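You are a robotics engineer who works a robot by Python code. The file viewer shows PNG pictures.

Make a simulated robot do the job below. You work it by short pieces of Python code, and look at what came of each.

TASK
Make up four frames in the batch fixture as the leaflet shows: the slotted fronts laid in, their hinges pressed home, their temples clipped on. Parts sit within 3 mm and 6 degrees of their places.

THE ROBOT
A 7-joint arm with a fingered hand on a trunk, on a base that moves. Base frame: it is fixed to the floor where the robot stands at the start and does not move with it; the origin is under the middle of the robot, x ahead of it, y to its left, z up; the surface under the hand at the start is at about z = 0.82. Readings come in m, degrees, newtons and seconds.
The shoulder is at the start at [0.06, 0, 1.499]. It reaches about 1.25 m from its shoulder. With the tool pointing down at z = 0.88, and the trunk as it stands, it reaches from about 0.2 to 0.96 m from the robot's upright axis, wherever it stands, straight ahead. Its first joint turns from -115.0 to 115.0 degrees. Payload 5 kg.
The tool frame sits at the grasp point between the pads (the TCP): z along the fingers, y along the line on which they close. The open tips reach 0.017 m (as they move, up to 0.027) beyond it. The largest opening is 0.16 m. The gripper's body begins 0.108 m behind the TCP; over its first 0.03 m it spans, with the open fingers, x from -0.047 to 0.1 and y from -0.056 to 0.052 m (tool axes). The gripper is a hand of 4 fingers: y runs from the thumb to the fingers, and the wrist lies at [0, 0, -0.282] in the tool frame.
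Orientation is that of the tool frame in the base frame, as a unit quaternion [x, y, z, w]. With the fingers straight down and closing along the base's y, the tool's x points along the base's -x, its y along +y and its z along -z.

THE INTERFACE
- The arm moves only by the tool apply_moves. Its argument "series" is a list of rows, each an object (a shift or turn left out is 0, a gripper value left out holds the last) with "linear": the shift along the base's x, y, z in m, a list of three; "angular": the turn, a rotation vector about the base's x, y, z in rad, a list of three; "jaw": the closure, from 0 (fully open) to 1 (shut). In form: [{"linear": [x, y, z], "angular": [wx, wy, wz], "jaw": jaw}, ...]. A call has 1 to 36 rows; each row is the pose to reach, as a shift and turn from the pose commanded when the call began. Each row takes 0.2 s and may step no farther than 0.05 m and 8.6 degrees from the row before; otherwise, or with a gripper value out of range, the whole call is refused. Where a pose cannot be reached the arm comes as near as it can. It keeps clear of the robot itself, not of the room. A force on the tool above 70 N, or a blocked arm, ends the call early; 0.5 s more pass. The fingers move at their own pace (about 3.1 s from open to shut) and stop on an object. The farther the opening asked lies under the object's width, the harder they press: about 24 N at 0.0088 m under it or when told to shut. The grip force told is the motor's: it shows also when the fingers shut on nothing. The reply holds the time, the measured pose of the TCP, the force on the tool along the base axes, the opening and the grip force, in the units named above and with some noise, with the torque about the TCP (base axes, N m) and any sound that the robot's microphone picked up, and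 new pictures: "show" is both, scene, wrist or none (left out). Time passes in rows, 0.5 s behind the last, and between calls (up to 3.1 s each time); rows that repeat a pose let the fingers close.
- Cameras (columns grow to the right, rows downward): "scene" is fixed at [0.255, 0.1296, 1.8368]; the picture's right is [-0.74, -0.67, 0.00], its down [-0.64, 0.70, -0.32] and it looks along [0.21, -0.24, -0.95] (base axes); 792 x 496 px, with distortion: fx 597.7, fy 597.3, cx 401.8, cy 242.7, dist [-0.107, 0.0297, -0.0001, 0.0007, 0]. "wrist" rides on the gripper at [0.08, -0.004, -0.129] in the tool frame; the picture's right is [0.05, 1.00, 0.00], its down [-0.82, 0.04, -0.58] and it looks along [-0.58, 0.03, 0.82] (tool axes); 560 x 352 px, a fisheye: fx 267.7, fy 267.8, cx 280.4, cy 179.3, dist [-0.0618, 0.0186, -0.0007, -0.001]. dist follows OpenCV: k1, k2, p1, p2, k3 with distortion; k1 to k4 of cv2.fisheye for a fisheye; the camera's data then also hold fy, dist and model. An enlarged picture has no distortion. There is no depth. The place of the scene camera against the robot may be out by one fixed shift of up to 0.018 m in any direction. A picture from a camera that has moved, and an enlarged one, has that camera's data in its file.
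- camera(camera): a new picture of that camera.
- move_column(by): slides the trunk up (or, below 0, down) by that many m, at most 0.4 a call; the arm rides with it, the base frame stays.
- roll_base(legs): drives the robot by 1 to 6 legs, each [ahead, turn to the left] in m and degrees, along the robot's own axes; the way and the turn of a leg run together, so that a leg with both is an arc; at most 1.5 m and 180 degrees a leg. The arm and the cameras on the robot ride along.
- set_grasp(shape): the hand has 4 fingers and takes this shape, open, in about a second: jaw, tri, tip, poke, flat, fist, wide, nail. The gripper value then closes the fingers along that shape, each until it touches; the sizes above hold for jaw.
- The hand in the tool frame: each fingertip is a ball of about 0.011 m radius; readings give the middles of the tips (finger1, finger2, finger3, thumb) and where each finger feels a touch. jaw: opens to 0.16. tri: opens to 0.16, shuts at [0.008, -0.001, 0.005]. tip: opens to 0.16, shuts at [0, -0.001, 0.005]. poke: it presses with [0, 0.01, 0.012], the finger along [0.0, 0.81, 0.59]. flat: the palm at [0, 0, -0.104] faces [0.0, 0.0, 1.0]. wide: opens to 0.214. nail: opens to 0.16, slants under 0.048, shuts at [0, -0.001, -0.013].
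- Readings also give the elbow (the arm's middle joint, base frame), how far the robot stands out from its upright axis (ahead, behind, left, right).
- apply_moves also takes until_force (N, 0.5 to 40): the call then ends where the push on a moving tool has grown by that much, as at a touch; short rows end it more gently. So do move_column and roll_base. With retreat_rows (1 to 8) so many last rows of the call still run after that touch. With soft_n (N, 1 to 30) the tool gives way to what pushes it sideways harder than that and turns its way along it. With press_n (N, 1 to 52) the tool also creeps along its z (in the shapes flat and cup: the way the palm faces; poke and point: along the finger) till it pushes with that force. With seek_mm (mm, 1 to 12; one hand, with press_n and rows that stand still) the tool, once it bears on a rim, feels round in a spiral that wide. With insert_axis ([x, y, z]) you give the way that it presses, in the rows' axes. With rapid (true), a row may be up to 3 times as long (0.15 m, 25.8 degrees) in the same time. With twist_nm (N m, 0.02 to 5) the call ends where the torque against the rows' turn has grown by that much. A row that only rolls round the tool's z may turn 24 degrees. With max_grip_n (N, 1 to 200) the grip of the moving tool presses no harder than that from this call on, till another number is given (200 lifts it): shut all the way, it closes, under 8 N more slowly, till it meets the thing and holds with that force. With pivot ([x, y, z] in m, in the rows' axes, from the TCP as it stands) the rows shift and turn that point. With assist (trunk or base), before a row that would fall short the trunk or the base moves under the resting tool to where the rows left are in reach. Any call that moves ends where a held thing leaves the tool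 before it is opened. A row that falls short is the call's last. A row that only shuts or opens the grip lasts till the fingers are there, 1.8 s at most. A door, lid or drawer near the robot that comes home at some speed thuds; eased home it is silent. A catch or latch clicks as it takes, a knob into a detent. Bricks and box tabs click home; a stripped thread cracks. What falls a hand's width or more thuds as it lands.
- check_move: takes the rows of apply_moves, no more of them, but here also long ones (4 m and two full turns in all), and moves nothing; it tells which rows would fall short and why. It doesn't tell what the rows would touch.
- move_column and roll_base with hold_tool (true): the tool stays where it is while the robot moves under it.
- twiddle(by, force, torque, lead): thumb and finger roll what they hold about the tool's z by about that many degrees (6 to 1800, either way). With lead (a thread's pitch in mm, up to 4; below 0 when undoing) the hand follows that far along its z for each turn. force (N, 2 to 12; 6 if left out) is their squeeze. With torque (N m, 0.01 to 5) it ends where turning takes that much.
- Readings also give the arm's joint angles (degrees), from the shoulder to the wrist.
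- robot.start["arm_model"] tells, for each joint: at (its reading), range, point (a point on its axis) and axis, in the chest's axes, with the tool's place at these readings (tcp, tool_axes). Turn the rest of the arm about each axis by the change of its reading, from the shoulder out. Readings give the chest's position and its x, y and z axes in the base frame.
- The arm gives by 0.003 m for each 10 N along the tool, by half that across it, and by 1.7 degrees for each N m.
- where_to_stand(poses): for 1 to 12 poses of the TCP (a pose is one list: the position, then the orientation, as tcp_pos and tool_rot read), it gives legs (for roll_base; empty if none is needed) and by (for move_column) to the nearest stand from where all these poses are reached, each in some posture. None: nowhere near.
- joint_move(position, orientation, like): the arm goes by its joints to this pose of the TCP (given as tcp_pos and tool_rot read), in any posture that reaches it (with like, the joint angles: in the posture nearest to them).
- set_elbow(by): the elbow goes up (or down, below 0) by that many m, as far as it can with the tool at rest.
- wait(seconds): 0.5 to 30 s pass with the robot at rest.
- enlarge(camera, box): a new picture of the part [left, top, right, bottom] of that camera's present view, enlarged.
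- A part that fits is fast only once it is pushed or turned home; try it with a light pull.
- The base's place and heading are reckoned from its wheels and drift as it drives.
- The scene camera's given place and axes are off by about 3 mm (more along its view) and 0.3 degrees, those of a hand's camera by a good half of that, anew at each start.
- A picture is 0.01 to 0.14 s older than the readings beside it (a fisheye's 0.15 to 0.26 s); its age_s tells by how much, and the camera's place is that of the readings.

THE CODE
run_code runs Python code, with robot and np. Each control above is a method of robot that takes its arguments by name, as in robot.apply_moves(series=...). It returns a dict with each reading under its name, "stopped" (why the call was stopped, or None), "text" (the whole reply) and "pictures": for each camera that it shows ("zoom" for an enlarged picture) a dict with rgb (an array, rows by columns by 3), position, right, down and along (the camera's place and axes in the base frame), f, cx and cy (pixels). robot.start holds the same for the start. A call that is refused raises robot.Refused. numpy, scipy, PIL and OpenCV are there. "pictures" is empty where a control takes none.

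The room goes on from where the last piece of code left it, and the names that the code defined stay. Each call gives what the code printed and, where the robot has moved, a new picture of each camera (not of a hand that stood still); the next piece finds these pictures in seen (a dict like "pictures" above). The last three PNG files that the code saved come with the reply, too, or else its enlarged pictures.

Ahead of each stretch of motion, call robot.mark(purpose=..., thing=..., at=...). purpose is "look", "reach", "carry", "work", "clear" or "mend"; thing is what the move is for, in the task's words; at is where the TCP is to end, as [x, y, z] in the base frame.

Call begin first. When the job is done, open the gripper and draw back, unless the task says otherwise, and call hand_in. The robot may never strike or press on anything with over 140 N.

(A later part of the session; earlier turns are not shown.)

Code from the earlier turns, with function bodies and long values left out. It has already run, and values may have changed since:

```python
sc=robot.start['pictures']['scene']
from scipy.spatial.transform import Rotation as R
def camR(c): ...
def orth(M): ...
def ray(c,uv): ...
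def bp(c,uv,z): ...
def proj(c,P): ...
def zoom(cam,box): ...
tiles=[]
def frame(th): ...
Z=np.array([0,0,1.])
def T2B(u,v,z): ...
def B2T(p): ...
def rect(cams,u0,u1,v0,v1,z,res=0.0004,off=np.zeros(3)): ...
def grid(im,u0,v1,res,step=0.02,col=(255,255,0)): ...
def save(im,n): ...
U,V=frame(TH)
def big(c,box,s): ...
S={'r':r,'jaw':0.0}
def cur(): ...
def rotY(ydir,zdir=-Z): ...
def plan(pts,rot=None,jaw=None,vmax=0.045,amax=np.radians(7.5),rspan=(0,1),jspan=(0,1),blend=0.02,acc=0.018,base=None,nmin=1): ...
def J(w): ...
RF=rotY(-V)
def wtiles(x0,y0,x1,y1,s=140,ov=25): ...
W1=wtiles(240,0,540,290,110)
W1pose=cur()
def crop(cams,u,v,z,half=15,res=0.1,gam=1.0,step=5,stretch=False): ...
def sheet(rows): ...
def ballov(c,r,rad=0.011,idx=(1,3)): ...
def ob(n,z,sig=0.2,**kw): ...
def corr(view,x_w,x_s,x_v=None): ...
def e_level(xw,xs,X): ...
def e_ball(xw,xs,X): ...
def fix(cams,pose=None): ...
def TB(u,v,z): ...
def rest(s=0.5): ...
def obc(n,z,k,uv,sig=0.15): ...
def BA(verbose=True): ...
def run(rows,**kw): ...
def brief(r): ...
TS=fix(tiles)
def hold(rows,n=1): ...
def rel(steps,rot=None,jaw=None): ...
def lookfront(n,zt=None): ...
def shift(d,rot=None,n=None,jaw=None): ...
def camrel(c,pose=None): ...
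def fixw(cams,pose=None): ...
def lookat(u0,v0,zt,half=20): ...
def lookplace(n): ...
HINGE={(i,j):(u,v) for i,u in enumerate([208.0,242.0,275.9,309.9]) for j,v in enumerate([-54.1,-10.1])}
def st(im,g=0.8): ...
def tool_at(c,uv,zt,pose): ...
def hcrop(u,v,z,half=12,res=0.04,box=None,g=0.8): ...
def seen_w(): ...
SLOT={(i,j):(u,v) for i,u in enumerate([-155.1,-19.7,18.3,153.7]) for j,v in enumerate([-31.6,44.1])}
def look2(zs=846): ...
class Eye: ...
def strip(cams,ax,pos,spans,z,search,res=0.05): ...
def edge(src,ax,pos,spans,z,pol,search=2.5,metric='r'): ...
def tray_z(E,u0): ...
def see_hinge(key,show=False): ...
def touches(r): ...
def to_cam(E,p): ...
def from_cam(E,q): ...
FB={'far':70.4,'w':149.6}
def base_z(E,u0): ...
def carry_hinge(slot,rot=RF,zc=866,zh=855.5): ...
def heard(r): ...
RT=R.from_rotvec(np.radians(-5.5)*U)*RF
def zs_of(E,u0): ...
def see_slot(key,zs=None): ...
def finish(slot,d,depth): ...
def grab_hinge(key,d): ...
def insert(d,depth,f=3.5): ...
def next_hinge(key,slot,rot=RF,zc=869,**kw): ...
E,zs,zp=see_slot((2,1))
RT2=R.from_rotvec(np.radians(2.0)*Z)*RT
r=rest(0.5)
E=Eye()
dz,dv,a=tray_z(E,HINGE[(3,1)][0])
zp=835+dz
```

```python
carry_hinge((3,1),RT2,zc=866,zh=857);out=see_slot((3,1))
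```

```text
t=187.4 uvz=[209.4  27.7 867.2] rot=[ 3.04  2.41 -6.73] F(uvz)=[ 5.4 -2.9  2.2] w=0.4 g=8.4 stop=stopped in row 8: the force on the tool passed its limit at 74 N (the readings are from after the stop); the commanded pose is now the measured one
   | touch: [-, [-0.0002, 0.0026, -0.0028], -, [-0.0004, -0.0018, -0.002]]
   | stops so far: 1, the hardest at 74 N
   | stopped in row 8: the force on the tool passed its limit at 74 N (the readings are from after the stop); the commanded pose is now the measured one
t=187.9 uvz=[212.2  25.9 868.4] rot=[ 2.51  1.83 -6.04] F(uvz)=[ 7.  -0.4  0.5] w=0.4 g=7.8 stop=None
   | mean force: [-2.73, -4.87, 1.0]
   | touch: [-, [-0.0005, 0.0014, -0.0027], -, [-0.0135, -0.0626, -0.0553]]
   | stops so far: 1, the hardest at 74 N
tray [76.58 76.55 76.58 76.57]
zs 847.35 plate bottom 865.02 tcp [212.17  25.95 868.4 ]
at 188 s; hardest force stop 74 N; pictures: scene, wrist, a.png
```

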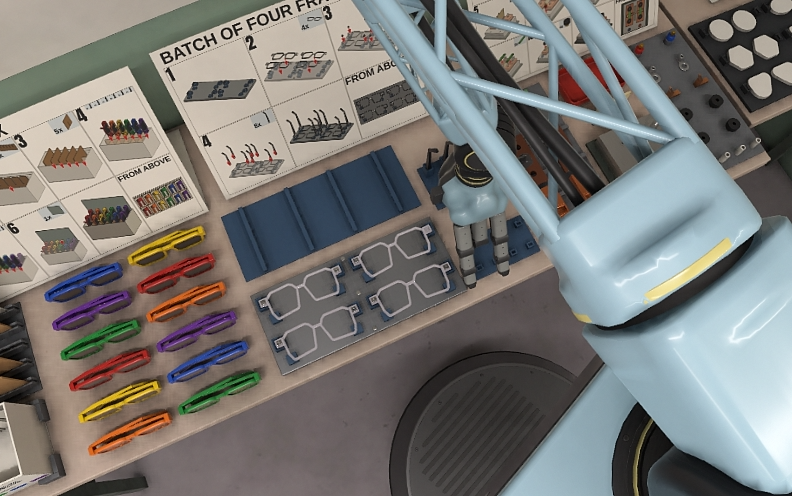

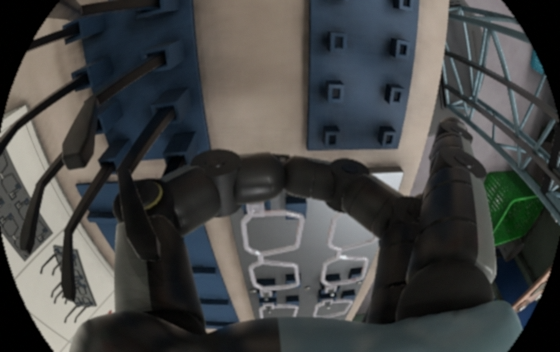

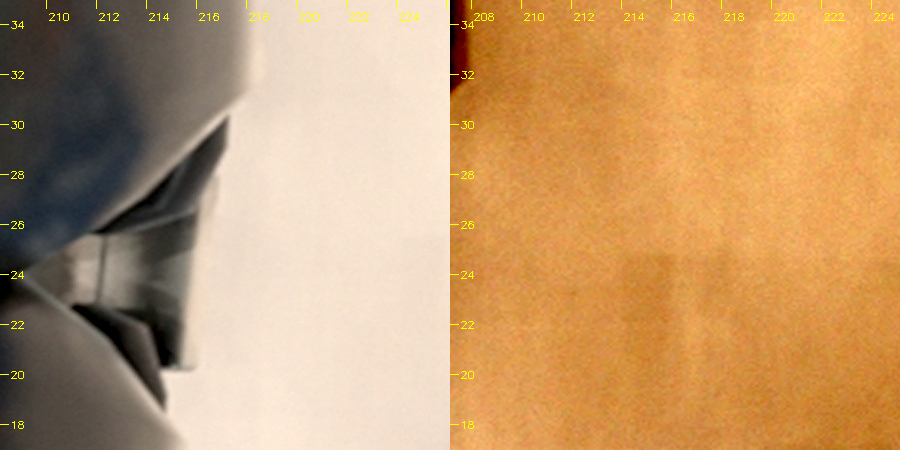

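```python
print(S['r']['text'])
z1=zoom('wrist',[0,0,300,330]);save(st(z1['rgb'],0.6),'a')
z1=zoom('scene',[405,120,525,215]);save(st(z1['rgb'],0.7),'b')
```

```text
clock: 187.9
tcp_pos: [0.4196, -0.2089, 0.8684]
tool_rot: [-0.526, 0.85, 0.031, 0.0]
ft_force: [-3.0, -6.3, 0.5]
mean force: [-2.73, -4.87, 1.0]
moment: [0.3, -0.14, -0.45]
gripper_width: 0.0004
gripper_force: 7.8
shape: nail
fingertips: [[0.03, 0.1058, 0.0016], [0.0006, 0.0092, -0.0122], [-0.0307, 0.1047, 0.0002], [-0.0002, -0.0109, -0.014]]
touch: [-, [-0.0005, 0.0014, -0.0027], -, [-0.0135, -0.0626, -0.0553]]
joint angles: [10.2, 75.6, -19.0, 120.1, -60.9, -23.8, -111.2]
elbow: [0.5407, -0.1056, 1.5806]
trunk travel left (down, up): [-0.852, 0.138]
robot x, y, heading: [-0.0011, 0.0002, -0.5]
stands out: [0.628, 0.31, 0.35, 0.35]
chest position: [-0.0005, -0.0013, 1.4974]
chest axes: [[1.0, -0.0048, 0.0001], [0.0048, 1.0, 0.0006], [-0.0001, -0.0006, 1.0]]
stops so far: 1, the hardest at 74 N
at 188 s; pictures: a.png, b.png
```

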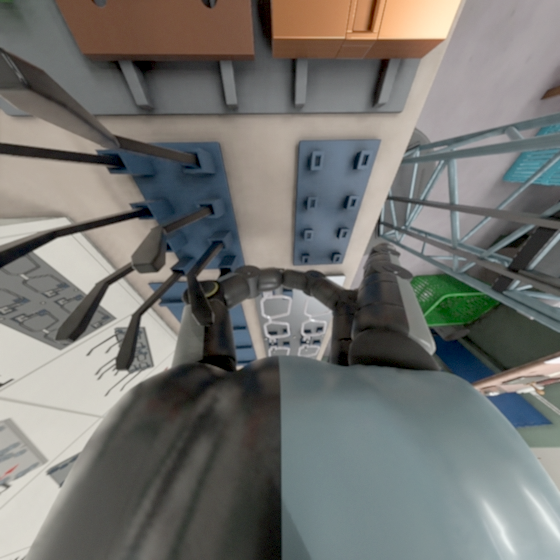

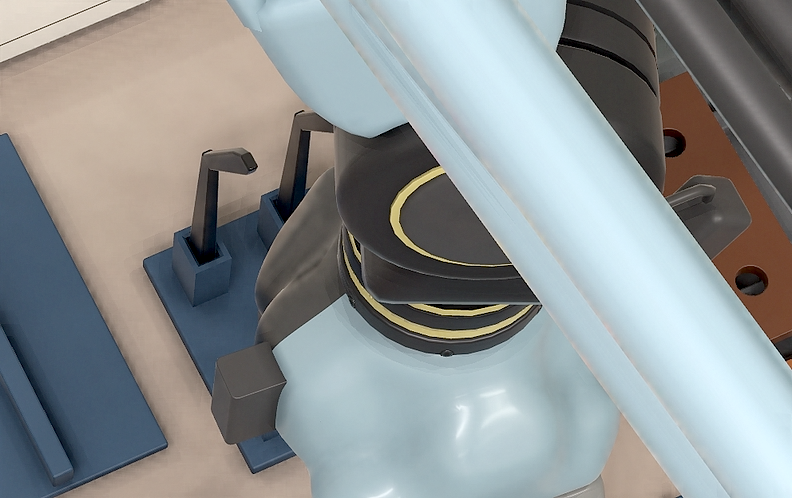

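```python
robot.mark(purpose='mend',thing='hinge',at=TB(216,-12,868).tolist())
r=run(rel([(2,-1,0),(4,-3,0),(4.5,-8,0),(4.5,-14,0),(4.5,-20,0),(4.5,-26,0),(4.5,-32,0),(4.5,-38,0)]),until_force=12);r=rest(0.5)
z1=zoom('wrist',[0,0,260,330]);save(st(z1['rgb'],0.6),'a')
z1=zoom('scene',[405,120,525,215]);save(st(z1['rgb'],0.7),'b')
```

```text
t=190.1 uvz=[214.6 -12.1 866.1] rot=[ 2.46  1.35 -5.35] F(uvz)=[-0.6 -0.6 -0.3] w=0.4 g=8.7 stop=None
   | touch: [-, [0.0007, 0.0016, -0.0033], -, [0.0002, -0.0029, -0.0018]]
   | stops so far: 1, the hardest at 74 N
   err vs cmd [ 0.7 -1.9 -1.1] [-0.62 -1.06  1.37]
t=190.6 uvz=[214.9 -12.1 866.1] rot=[ 2.46  1.35 -5.35] F(uvz)=[-0.1  0.2  0.3] w=0.4 g=8.4 stop=None
   | mean force: [-0.06, 0.31, 0.35]
   | touch: [-, [0.0003, 0.0007, -0.003], -, [0.0002, -0.0023, -0.0024]]
   | stops so far: 1, the hardest at 74 N
at 191 s; pictures: scene, wrist, a.png, b.png
```

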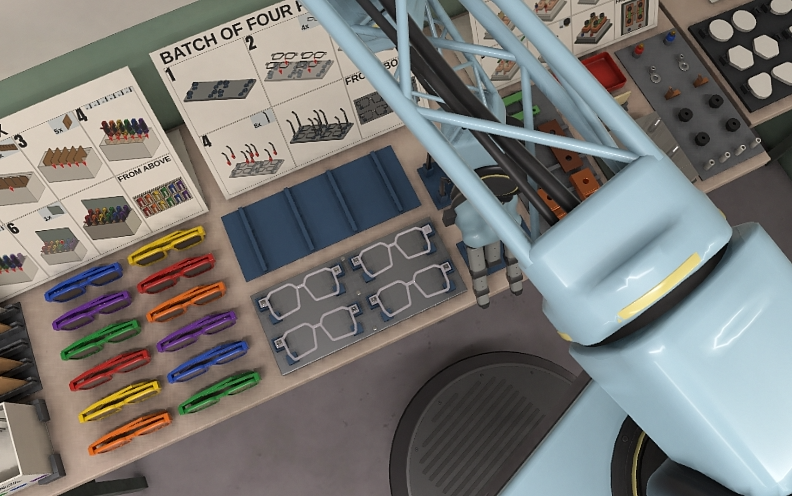

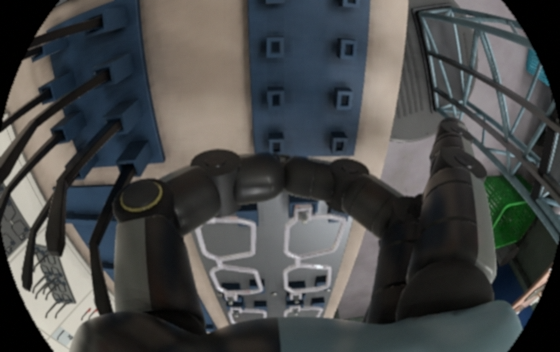

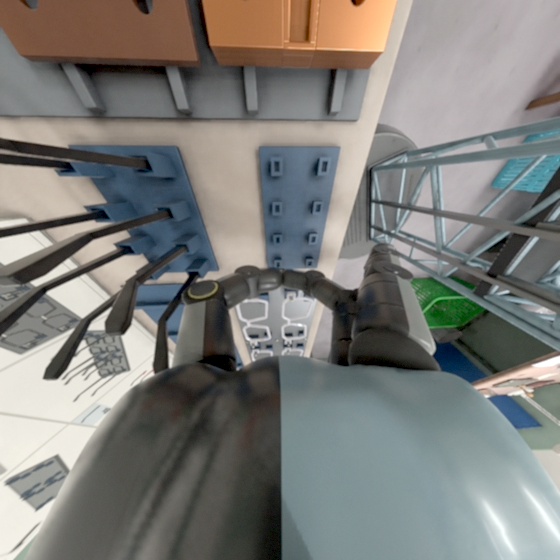

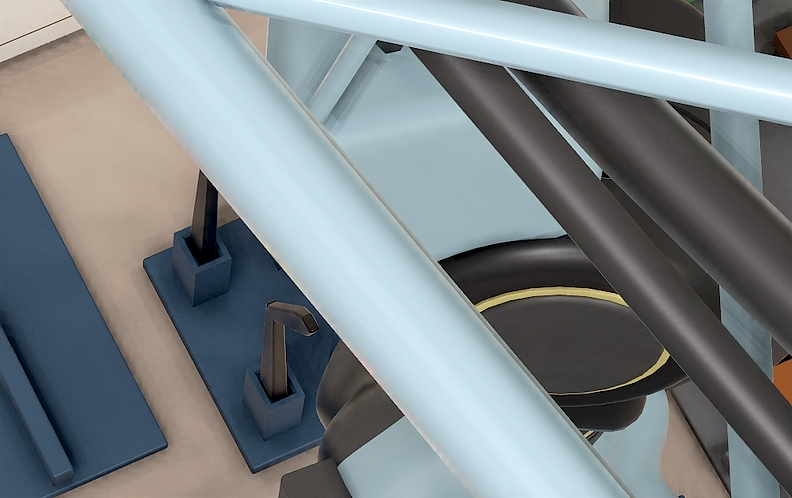

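```python
W1c=fix(W1,W1pose)
def tri(obs):
    A=np.zeros((3,3));b=np.zeros(3)
    for c,P in obs:
        o=np.array(c,float);d=(P-o)/np.linalg.norm(P-o);M=np.eye(3)-np.outer(d,d);A+=M;b+=M@o
    x=np.linalg.solve(A,b);return x,[np.linalg.norm(np.cross((P-o)/np.linalg.norm(P-o),x-o)) for o,P in obs]
a=sheet([[crop(c,u,v,z,half=20,res=0.1,stretch=True,gam=0.6) for u,v,z in [(208,152,852),(208,152,917),(208,130,955)]] for c in (TS,W1c)]);save(a,'a')
a=sheet([[crop(c,u,v,z,half=20,res=0.1,stretch=True,gam=0.6) for u,v,z in [(208,94,852),(208,94,917),(208,72,955)]] for c in (TS,W1c)]);save(a,'b')
print(B2T(TS[0]['position'])*1000,B2T(W1c[0]['position'])*1000)
```

```text
[ -35.20703135 -261.03278426 1830.4360569 ] [ 166.18399381  217.84288513 1057.4113971 ]
at 191 s; pictures: a.png, b.png
```

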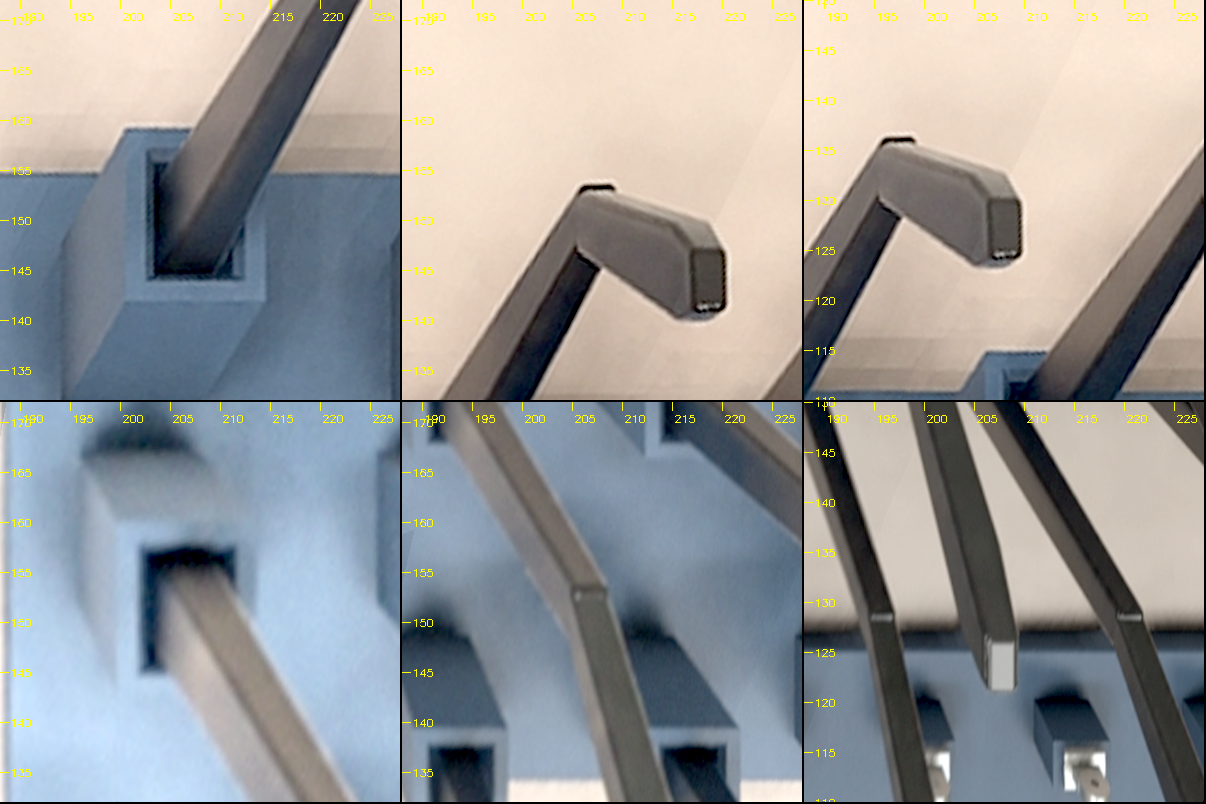

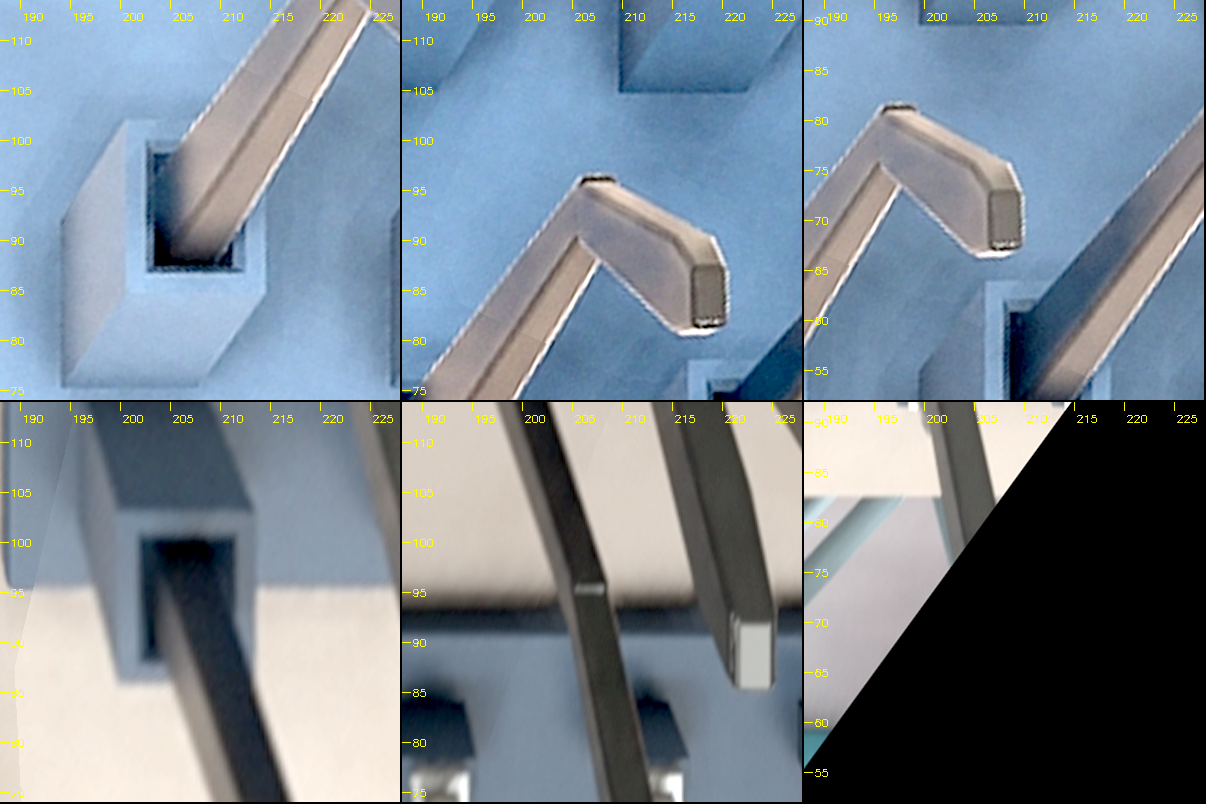

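```python
robot.mark(purpose='carry',thing='hinge',at=TB(153.7,44.1,848.5).tolist())
r=run(plan([TB(153.3,-12,869),TB(153.3,43.5,869),TB(153.3,43.5,857.5)],RT2,blend=[0.016,0.008],acc=0.007,vmax=0.02,rspan=(0,0.5)));r=rest(0.5)
out=see_slot((3,1))
z1=zoom('wrist',[60,150,300,340]);save(st(z1['rgb'],0.6),'b')
```

```text
t=192.7 uvz=[151.4  44.3 860.4] rot=[-0.19  0.04  0.16] F(uvz)=[-0.3 -0.7 -0.4] w=0.4 g=8.3 stop=None
   | touch: [-, [0.0, 0.0009, -0.0033], -, [-0.0004, -0.0023, -0.0016]]
   | stops so far: 1, the hardest at 74 N
   err vs cmd [-0.9 -1.   1.8] [-0.74 -1.01  1.56]
t=193.2 uvz=[151.6  44.5 860.4] rot=[-0.19  0.04  0.16] F(uvz)=[ 0.2 -0.2  0.2] w=0.4 g=8.5 stop=None
   | mean force: [-0.49, -0.1, 0.01]
   | touch: [-, [0.0005, 0.001, -0.0027], -, [0.0005, -0.0019, -0.0019]]
   | stops so far: 1, the hardest at 74 N
tray [78.45 78.56 78.46 72.86]
zs 851.16 plate bottom 857.08 tcp [151.65  44.45 860.4 ]
at 193 s; pictures: scene, wrist, a.png, b.png
```

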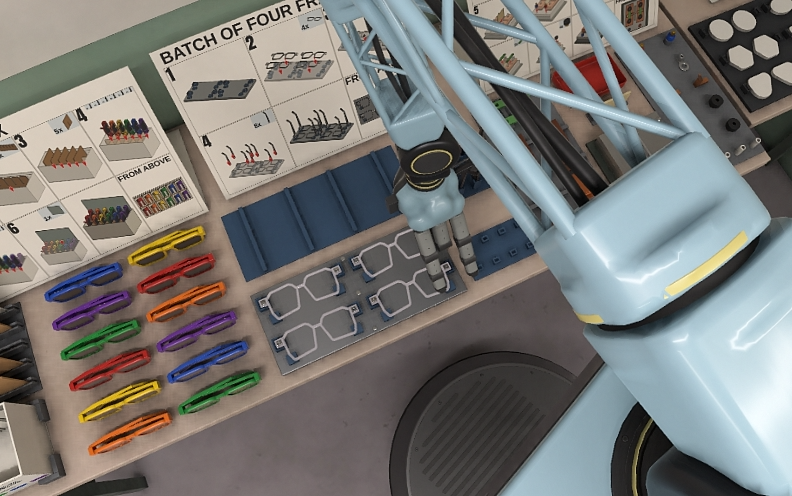

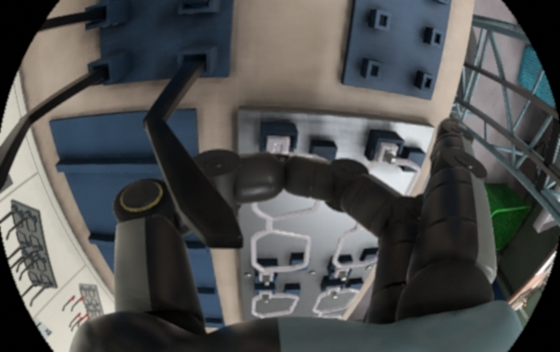

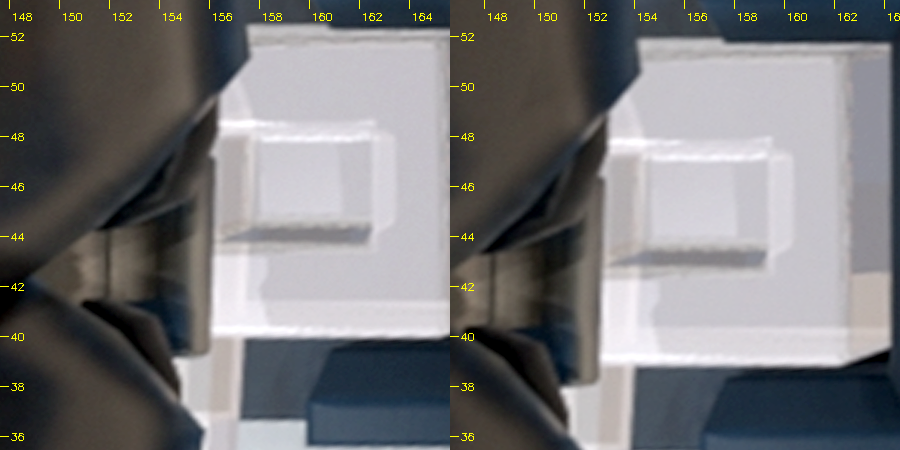

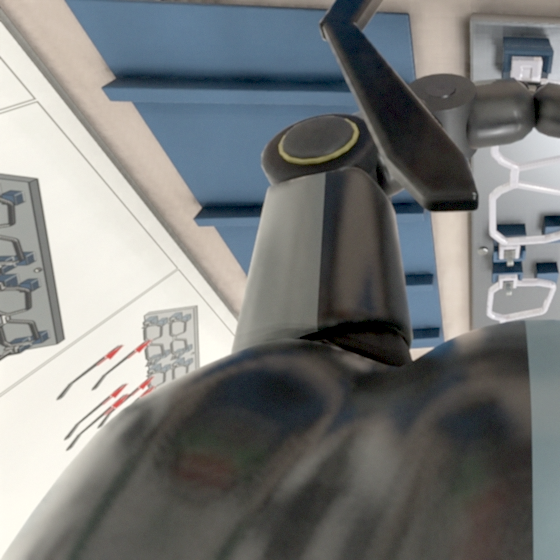

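```python
E=Eye()
print([edge(E,'v',70,[(uu-2,uu+2)],829,1,4.5,'c') for uu in (162,167)],[edge(E,'v',-79.8,[(uu-2,uu+2)],829,-1,4.5,'c') for uu in (162,167)])
save(np.hstack([E.crop(160,46,845.5,half=13,res=0.05),E.crop(158,-32,845.5,half=13,res=0.05)]),'a');print(E.cam)
```

```text
[(np.float64(70.03879708967179), np.float64(48.74456846741543)), (np.float64(70.05687468613966), np.float64(44.15346328871541))] [(np.float64(-82.06237555720416), np.float64(24.739509797264017)), (np.float64(-82.1067391097658), np.float64(21.745367324093458))]
[231.35304457  64.32376767 987.5007385 ]
at 193 s; pictures: a.png
```

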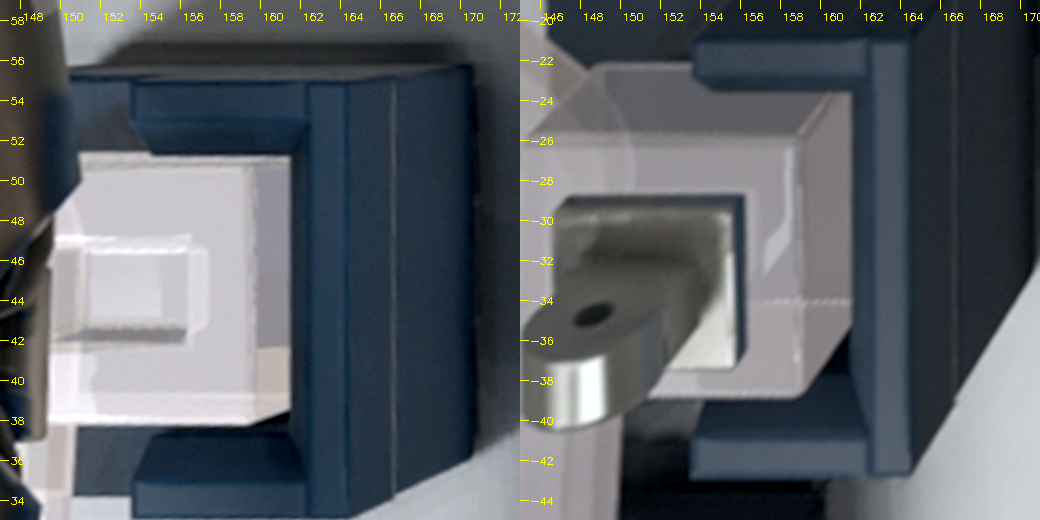

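```python
_zs_of=zs_of
def zs_of(E,u0):
    if u0<100: return _zs_of(E,u0)
    a=[edge(E,'v',70,[(uu-2,uu+2)],829,1,4.5,'c')[0]-edge(E,'v',-79.8,[(uu-2,uu+2)],829,-1,4.5,'c')[0] for uu in (163,167)]
    print('base',np.round(a,2));return 845+(E.cam[2]-829)*(1-FB['w']/np.median(a))
r=run(rel([(1.7,1.2,-2),(1.7,1.2,-5)]),until_force=4);rest(0.5);out=see_slot((3,1))
```

```text
t=194.0 uvz=[154.3  45.9 854.2] rot=[-0.19  0.04  0.16] F(uvz)=[-0.9  0.1  0.1] w=0.4 g=9.0 stop=None
   | touch: [-, [-0.0003, 0.001, -0.0027], -, [0.0001, -0.002, -0.0025]]
   | stops so far: 1, the hardest at 74 N
   err vs cmd [ 0.3 -0.7  0.6] [-0.74 -1.01  1.56]
t=194.5 uvz=[154.6  45.7 854.3] rot=[-0.19  0.04  0.16] F(uvz)=[0.5 0.  0.9] w=0.4 g=8.7 stop=None
   | mean force: [-0.12, -0.14, -0.28]
   | touch: [-, [0.0008, 0.0014, -0.0029], -, [0.0002, -0.0024, -0.0023]]
   | stops so far: 1, the hardest at 74 N
base [150.12 150.02]
zs 845.02 plate bottom 850.90 tcp [154.6   45.68 854.3 ]
at 195 s; pictures: scene, wrist, a.png
```

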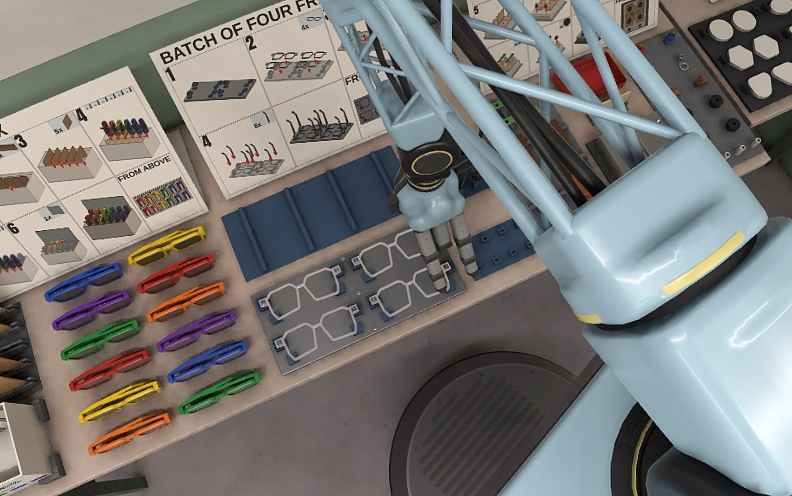

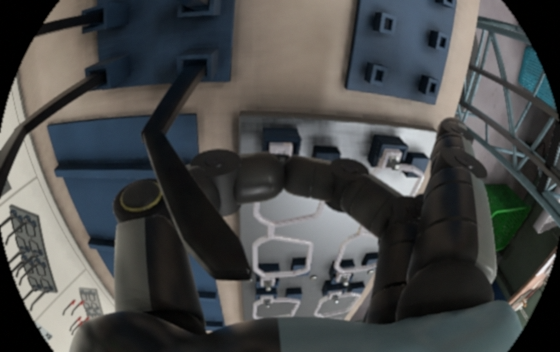

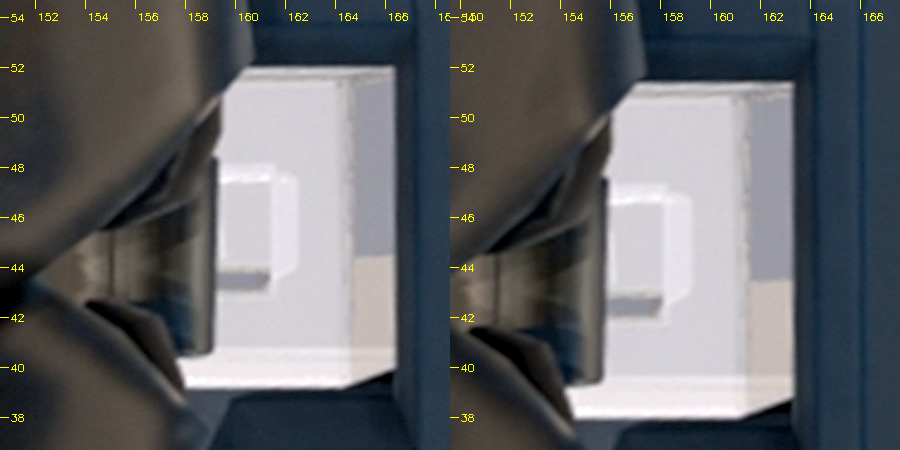

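```python
print(finish((3,1),(0,0),5.9))
```

```text
t=196.2 uvz=[153.7  44.9 849.7] rot=[-0.19  0.04  0.16] F(uvz)=[0.2 0.1 2.9] w=0.4 g=8.0 stop=stopped in row 6: the force on the tool changed by as much as was asked; the commanded pose now lies on the row's line, as far along as the tool got
   | touch: [-, [0.0001, 0.0009, -0.0046], -, [0.0007, -0.002, -0.0012]]
   | heard: snap
   | stops so far: 1, the hardest at 74 N
   | stopped in row 6: the force on the tool changed by as much as was asked; the commanded pose now lies on the row's line, as far along as the tool got
base [146.46 146.32]
zs 841.30 plate bottom 846.30 tcp [153.74  44.89 849.7 ]
gap 5.000785257609095
False
at 196 s; pictures: scene, wrist, a.png
```

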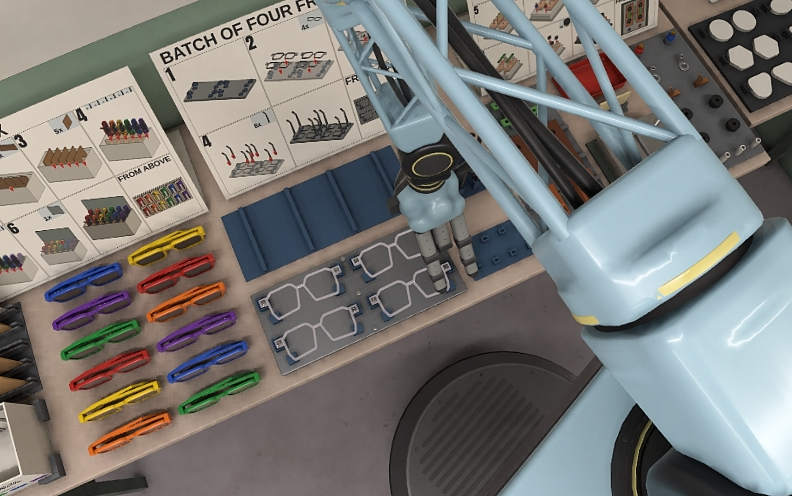

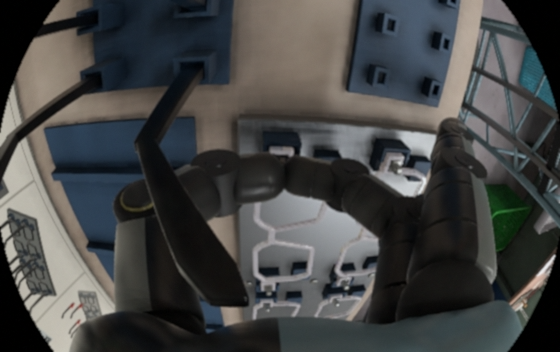

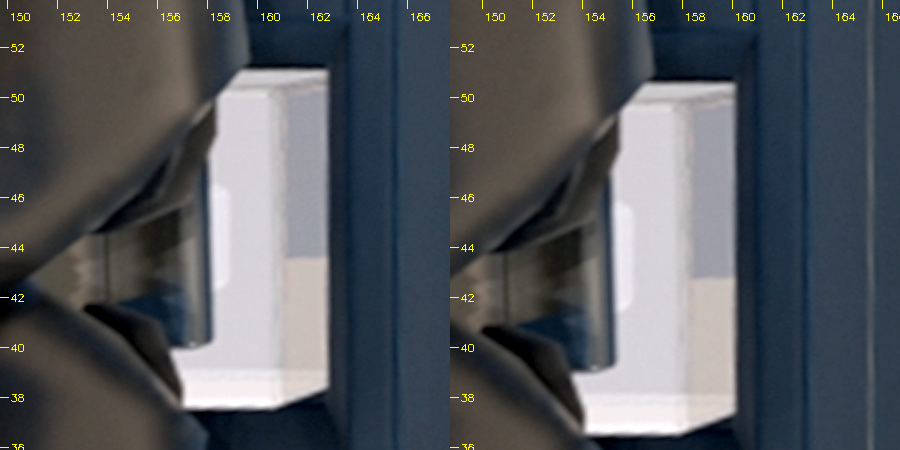

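```python
def tool_x(c,uv,xt,pose):
    p,Rt=pose;o=Rt.inv().apply(c['position']-p);d=Rt.inv().apply(ray(c,uv));t=(xt/1000-o[0])/d[:,0];return ((o+d*t[:,None])*1000).round(0)
c=seen_w();ps=cur()
print('tip w38: thumb DIP,PIP',tool_x(c,[(187,157),(133,197)],15,ps).tolist(),'finger DIP,PIP',tool_x(c,[(372,165),(425,210)],13,ps).tolist(),'spare DIP',tool_x(c,[(490,172)],43,ps).tolist())
print('tip w17: thumb',tool_x(c,[(212,157),(146,193)],15,ps).tolist(),'finger',tool_x(c,[(346,160),(412,203)],13,ps).tolist(),'spare DIP',tool_x(c,[(470,165)],43,ps).tolist())
print('palm edge',tool_x(c,[(280,318),(130,318),(470,320)],47,ps).tolist(),tool_x(c,[(280,318),(130,318),(470,320)],25,ps).tolist())
import glob,os
fs=sorted(glob.glob('*scene*.png'));print(len(fs),fs[:6])
a=rect(tiles+[sc],0.18,0.66,-0.1,0.34,0.84,0.0006);save(grid(a,0.18,0.34,0.0006,0.04),'a')
```

```text
tip w38: thumb DIP,PIP [[15.0, -47.0, -20.0], [15.0, -62.0, -53.0]] finger DIP,PIP [[13.0, 46.0, -17.0], [13.0, 63.0, -52.0]] spare DIP [[43.0, 77.0, -65.0]]
tip w17: thumb [[15.0, -34.0, -20.0], [15.0, -57.0, -50.0]] finger [[13.0, 33.0, -14.0], [13.0, 58.0, -47.0]] spare DIP [[43.0, 68.0, -61.0]]
palm edge [[47.0, -3.0, -113.0], [47.0, -24.0, -116.0], [47.0, 28.0, -118.0]] [[25.0, -1.0, -103.0], [25.0, -36.0, -108.0], [25.0, 49.0, -111.0]]
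0 []
at 196 s; pictures: a.png
```

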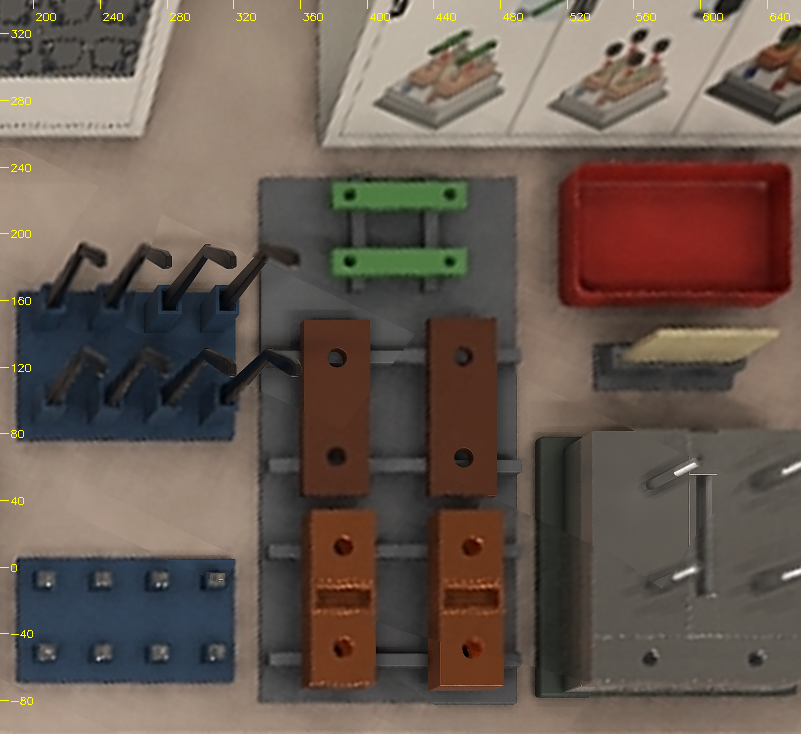

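```python
def hand_caps(w=24,curl=0.,held=None):
    h=w/2;k=(w-17)/21
    ft=(0,h+11,5);fd=(0,33+13*k,-14-3*k);fp=(0,58+5*k,-47-5*k);tt=(0,-h-13,4);td=(0,-34-13*k,-20);tp=(0,-57-5*k,-50-3*k)
    C=[(ft,fd,12),(fd,fp,13),(fp,(0,30,-104),14),(tt,td,14),(td,tp,15),(tp,(0,-25,-104),16),(ft,(0,h+11,16),4),(tt,(0,-h-16,16),4)]
    for x in (-30,30):
        for cu in ({0.,curl}):
            tip=(x,124-32*cu,-14+19*cu);kn=(x,79-11*cu,-66+5*cu);C+=[(tip,kn,14),(kn,(x,30,-104),14),(tip,(x,tip[1]+8,tip[2]+9),4)]
    for x in (-25,25):
        C+=[((x,-32,-128),(x,30,-128),23)]
    C+=[((0,0,-160),(0,0,-290),55),((50,0,-160),(85,0,-143),20)]
    if held is not None: C+=held
    return C
def temple_segs(u,v,zb): return [((u,v,zb),(u,v,zb+93),4.5),((u,v,zb+93),(u,v-23,zb+132),4.5)]
RACK={(i,j):(207.5+34*i,(93.6,150.6)[j]) for i in range(4) for j in range(2)}
inrack=set(RACK);placed=set()
def obstacles(skip=None):
    Ob=[]
    for k in inrack:
        if k!=skip: Ob+=[(('rack',k),)+s for s in temple_segs(*RACK[k],824.5)]
    for k in placed:
        if ('s',k)!=skip: Ob+=[(('slot',k),)+s for s in temple_segs(*SLOT[k],847.5)]
    for k,(u,v) in RACK.items():
        if k!=skip: Ob+=[(('socket',k),(u,v,825),(u,v,844),9)]
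    for k,(u,v) in SLOT.items():
        if ('s',k)!=skip: Ob+=[(('hinge',k),(u,v,840),(u,v,850),6)]
    return Ob
def floor_z(P):
    u,v=P[:,0],P[:,1];z=np.full(len(P),824.)
    z[(abs(u)<175)&(abs(v+4)<78)]=846;z[(abs(u)<175)&(v>98)&(v<236)]=834;z[(u>190)&(u<327)&(v<7)&(v>-72)]=834
    z[(u>335)&(u<495)&(v<236)]=834;z[(u>358)&(u<480)&(v<232)]=852;z[(u>500)]=915;z[u<-180]=860
    lf=(v>258)&((u<275)|(u>365));z[lf]=np.maximum(z[lf],824+0.7*(v[lf]-258));z[v<-105]=0
    return z
def samp(a,b,step=3.):
    a,b=np.array(a,float),np.array(b,float);n=max(2,int(np.linalg.norm(b-a)/step)+1);return a+np.outer(np.linspace(0,1,n),b-a)
from scipy.spatial import cKDTree
TM=np.array([U,V,Z])
def clearance(poses,caps,skip=None):
    Ob=obstacles(skip);OP=[];OR=[];ON=[]
    for n,a,b,r_ in Ob:
        s=samp(a,b);OP.append(s);OR+=[r_]*len(s);ON+=[n]*len(s)
    OP=np.vstack(OP);OR=np.array(OR);HP=[];HR=[];HI=[]
    for i,(a,b,r_) in enumerate(caps):
        s=samp(a,b);HP.append(s);HR+=[r_]*len(s);HI+=[i]*len(s)
    HP=np.vstack(HP);HR=np.array(HR);best=(1e9,);bf=(1e9,)
    for k,(p,Rt) in enumerate(poses):
        P=B2T(p)*1000+Rt.apply(HP)@TM.T
        D=np.linalg.norm(P[:,None]-OP[None],axis=2)-HR[:,None]-OR[None];i,j=np.unravel_index(D.argmin(),D.shape)
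        if D[i,j]<best[0]: best=(round(D[i,j],1),k,ON[j],HP[i].round().tolist())
        F=P[:,2]-HR-floor_z(P);i=F.argmin()
        if F[i]<bf[0]: bf=(round(F[i],1),k,HP[i].round().tolist())
    return best,bf
def poses_of(rows,base=None,sub=3):
    p0,R0=base or cur();out=[];pl=np.zeros(3);al=np.zeros(3)
    for r_ in rows:
        l=np.array(r_.get('linear',[0,0,0]));a=np.array(r_.get('angular',[0,0,0]))
        for t in np.linspace(0,1,sub+1)[1:]: out.append((p0+pl+(l-pl)*t,R.from_rotvec(al+(a-al)*t)*R0))
        pl,al=l,a
    return out
TT=np.radians(55);ZD=-np.sin(TT)*U-np.cos(TT)*Z;RP=rotY(V,ZD);print(RP.as_matrix().T@TM.T)
def tcp_for(u,v,z): return TB(u,v,z)-RP.apply([0,-0.001,0.0045])
_ir=set(inrack)
order=[((3,0),(0,0)),((3,1),(0,1)),((2,0),(1,0)),((2,1),(1,1)),((1,0),(2,0)),((1,1),(2,1)),((0,0),(3,0)),((0,1),(3,1))]
for k,s in order:
    a=clearance([(tcp_for(*RACK[k],882),RP)],hand_caps(22,1.),skip=k);inrack.discard(k)
    b=clearance([(tcp_for(*SLOT[s],904.5),RP)],hand_caps(22,1.),skip=('s',s));placed.add(s);print(k,a,'\n   ',s,b)
inrack=_ir;placed=set()
print(robot.where_to_stand(poses=[list(tcp_for(*RACK[k],882))+list(RP.as_quat()) for k in [(3,0),(3,1),(0,0),(0,1)]]+[list(tcp_for(*SLOT[k],904))+list(RP.as_quat()) for k in [(0,0),(0,1),(3,0),(3,1)]])['text'])
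```

```text
[[-5.73576436e-01  2.95087135e-17  8.19152044e-01]
 [ 8.69992347e-17  1.00000000e+00  0.00000000e+00]
 [-8.19152044e-01  9.14227331e-18 -5.73576436e-01]]
(3, 0) ((np.float64(7.9), 0, ('rack', (3, 1)), [0.0, 36.0, -15.0]), (np.float64(14.2), 0, [-30.0, 77.0, -35.0])) 
    (0, 0) ((np.float64(18.2), 0, ('hinge', (0, 1)), [-30.0, 92.0, 5.0]), (np.float64(19.6), 0, [-30.0, 92.0, 5.0]))
(3, 1) ((np.float64(22.9), 0, ('rack', (2, 1)), [0.0, -24.0, 4.0]), (np.float64(14.2), 0, [-30.0, 77.0, -35.0])) 
    (0, 1) ((np.float64(23.8), 0, ('slot', (0, 0)), [0.0, -44.0, -30.0]), (np.float64(31.6), 0, [-30.0, 92.0, 5.0]))
(2, 0) ((np.float64(7.9), 0, ('rack', (2, 1)), [0.0, 36.0, -15.0]), (np.float64(19.1), 0, [-30.0, 92.0, 5.0])) 
    (1, 0) ((np.float64(18.2), 0, ('hinge', (1, 1)), [-30.0, 92.0, 5.0]), (np.float64(19.6), 0, [-30.0, 92.0, 5.0]))
(2, 1) ((np.float64(22.9), 0, ('rack', (1, 1)), [0.0, -24.0, 4.0]), (np.float64(19.1), 0, [-30.0, 92.0, 5.0])) 
    (1, 1) ((np.float64(23.8), 0, ('slot', (1, 0)), [0.0, -44.0, -30.0]), (np.float64(31.6), 0, [-30.0, 92.0, 5.0]))
(1, 0) ((np.float64(7.9), 0, ('rack', (1, 1)), [0.0, 36.0, -15.0]), (np.float64(19.1), 0, [-30.0, 92.0, 5.0])) 
    (2, 0) ((np.float64(8.2), 0, ('slot', (1, 1)), [30.0, 92.0, 5.0]), (np.float64(19.6), 0, [-30.0, 92.0, 5.0]))
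(1, 1) ((np.float64(22.9), 0, ('rack', (0, 1)), [0.0, -24.0, 4.0]), (np.float64(17.0), 0, [-30.0, 132.0, -5.0])) 
    (2, 1) ((np.float64(11.2), 0, ('rack', (0, 0)), [0.0, 0.0, -181.0]), (np.float64(31.6), 0, [-30.0, 92.0, 5.0]))
(0, 0) ((np.float64(7.9), 0, ('rack', (0, 1)), [0.0, 36.0, -15.0]), (np.float64(19.1), 0, [-30.0, 92.0, 5.0])) 
    (3, 0) ((np.float64(18.2), 0, ('hinge', (3, 1)), [-30.0, 92.0, 5.0]), (np.float64(19.6), 0, [-30.0, 92.0, 5.0]))
(0, 1) ((np.float64(28.2), 0, ('socket', (0, 0)), [0.0, -24.0, 4.0]), (np.float64(17.0), 0, [-30.0, 132.0, -5.0])) 
    (3, 1) ((np.float64(23.8), 0, ('slot', (3, 0)), [0.0, -44.0, -30.0]), (np.float64(31.6), 0, [-30.0, 92.0, 5.0]))
legs: []
by: -0.1
at 196 s; pictures: scene, wrist
```

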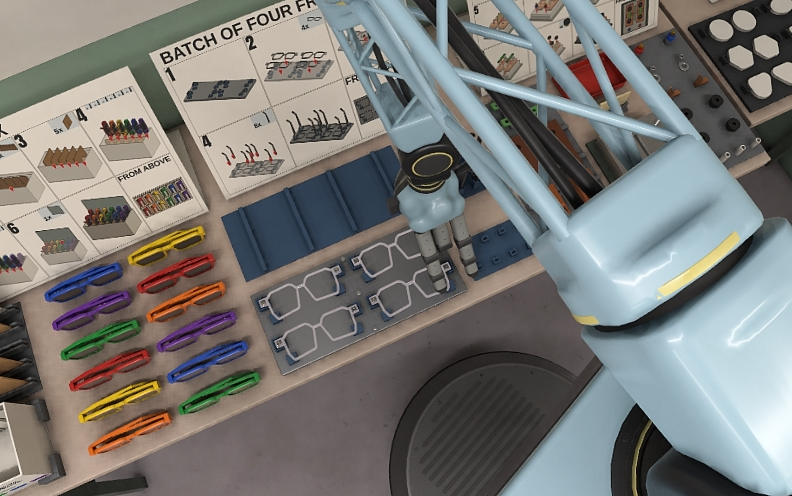

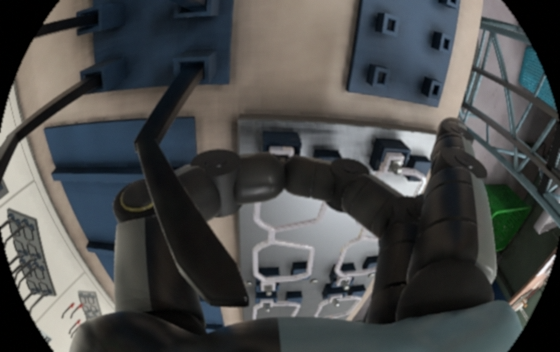

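```python
def Rpath(s,sign=-1):
    # s 0..1 : yaw half a turn, the lean grows in the second half
    yaw=R.from_rotvec(sign*np.pi*s*Z)*RF;t=TT*np.clip((s-0.35)/0.65,0,1)
    return R.from_rotvec(t*V)*yaw
print((Rpath(1)*RP.inv()).magnitude())
p0,R0=cur()
def row(p,Rt): return {'linear':(p-p0).tolist(),'angular':(Rt*R0.inv()).as_rotvec().tolist()}
for sign in (-1,1):
    rows=[row(TB(145,44,990),RT2)]+[row(TB(145+215*s,44+50*s,1030),Rpath(s,sign)) for s in np.linspace(0.1,1,10)]
    seq=[tcp_for(*RACK[(3,0)],882),tcp_for(*RACK[(3,0)],1025),tcp_for(*SLOT[(0,0)],1025),tcp_for(*SLOT[(0,0)],904),tcp_for(*SLOT[(0,1)],904),tcp_for(*SLOT[(3,1)],904),tcp_for(*SLOT[(3,0)],904),tcp_for(*RACK[(3,1)],882)]
    rows+=[row(p,RP) for p in seq]
    print(sign,robot.check_move(series=rows)['text'])
```

```text
1.7554167342883504e-16
-1 every row is in reach
fingertips at the last pose, as now bent (base frame): [[0.601, -0.375, 0.909], [0.502, -0.363, 0.891], [0.588, -0.407, 0.86], [0.483, -0.358, 0.893]]
1 would fall short: row 8, 9, 10, 11 (row 8: joint 5, 7 at its end (1 is at the shoulder); short by 0.004 m and 4.0 degrees; another posture of the arm reaches the last pose; with assist the robot looks for a place from which the rows are in reach)
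fingertips at the last pose, as now bent (base frame): [[0.601, -0.375, 0.909], [0.502, -0.363, 0.891], [0.588, -0.407, 0.86], [0.483, -0.358, 0.893]]
at 196 s; pictures: scene, wrist
```

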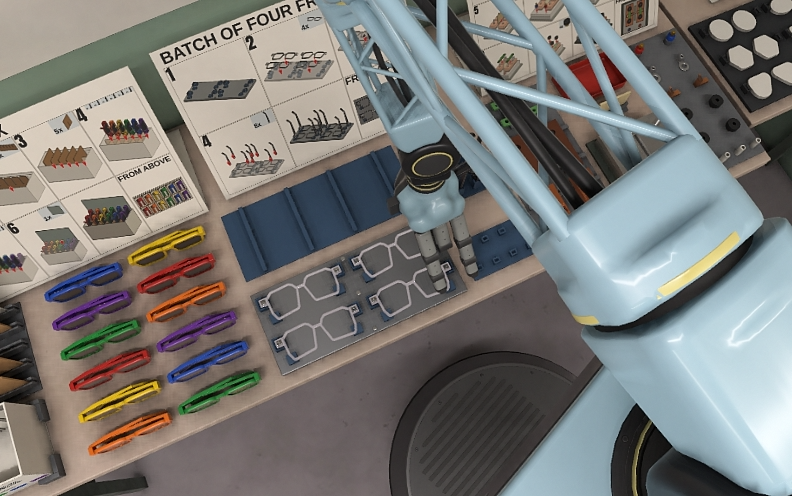

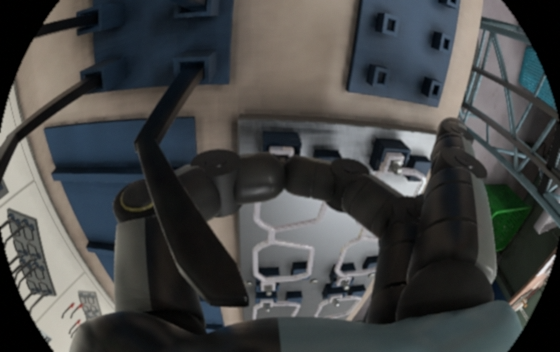

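```python
robot.mark(purpose='clear',thing='hinge',at=TB(140,44,1000).tolist())
run([{'jaw':J(0.009)}])
r=run(plan([TB(152,44.9,872),TB(135,44,1005)],RT2,blend=0.012,acc=0.009))
robot.mark(purpose='reach',thing='temple',at=tcp_for(*RACK[(3,0)],882).tolist())
r=robot.set_grasp(shape='tip');S['r']=r;S['jaw']=0.;brief(r)
E=Eye()
z1=zoom('scene',[405,120,525,215]);save(st(z1['rgb'],0.7),'b')
```

```text
t=198.0 uvz=[153.4  45.  849.7] rot=[-0.19  0.04  0.16] F(uvz)=[-0.3 -0.3 -0.5] w=8.3 g=0.1 stop=None
   | mean force: [-0.03, 0.06, 0.66]
   | stops so far: 1, the hardest at 74 N
   err vs cmd [-0.4  0.1  0. ] [0. 0. 0.]
t=200.3 uvz=[ 133.7   45.1 1004.2] rot=[ 0.16 -0.05  0.1 ] F(uvz)=[-0.3 -0.3 -0.6] w=8.3 g=0.1 stop=None
   | stops so far: 1, the hardest at 74 N
   err vs cmd [-1.6  1.2 -0.8] [ 0.16 -0.05  0.1 ]
t=201.2 uvz=[ 133.6   45.2 1004. ] rot=[ 0.16 -0.05  0.1 ] F(uvz)=[0.  0.8 0.2] w=159.8 g=0.0 stop=None
   | stops so far: 1, the hardest at 74 N
at 201 s; pictures: scene, wrist, b.png
```

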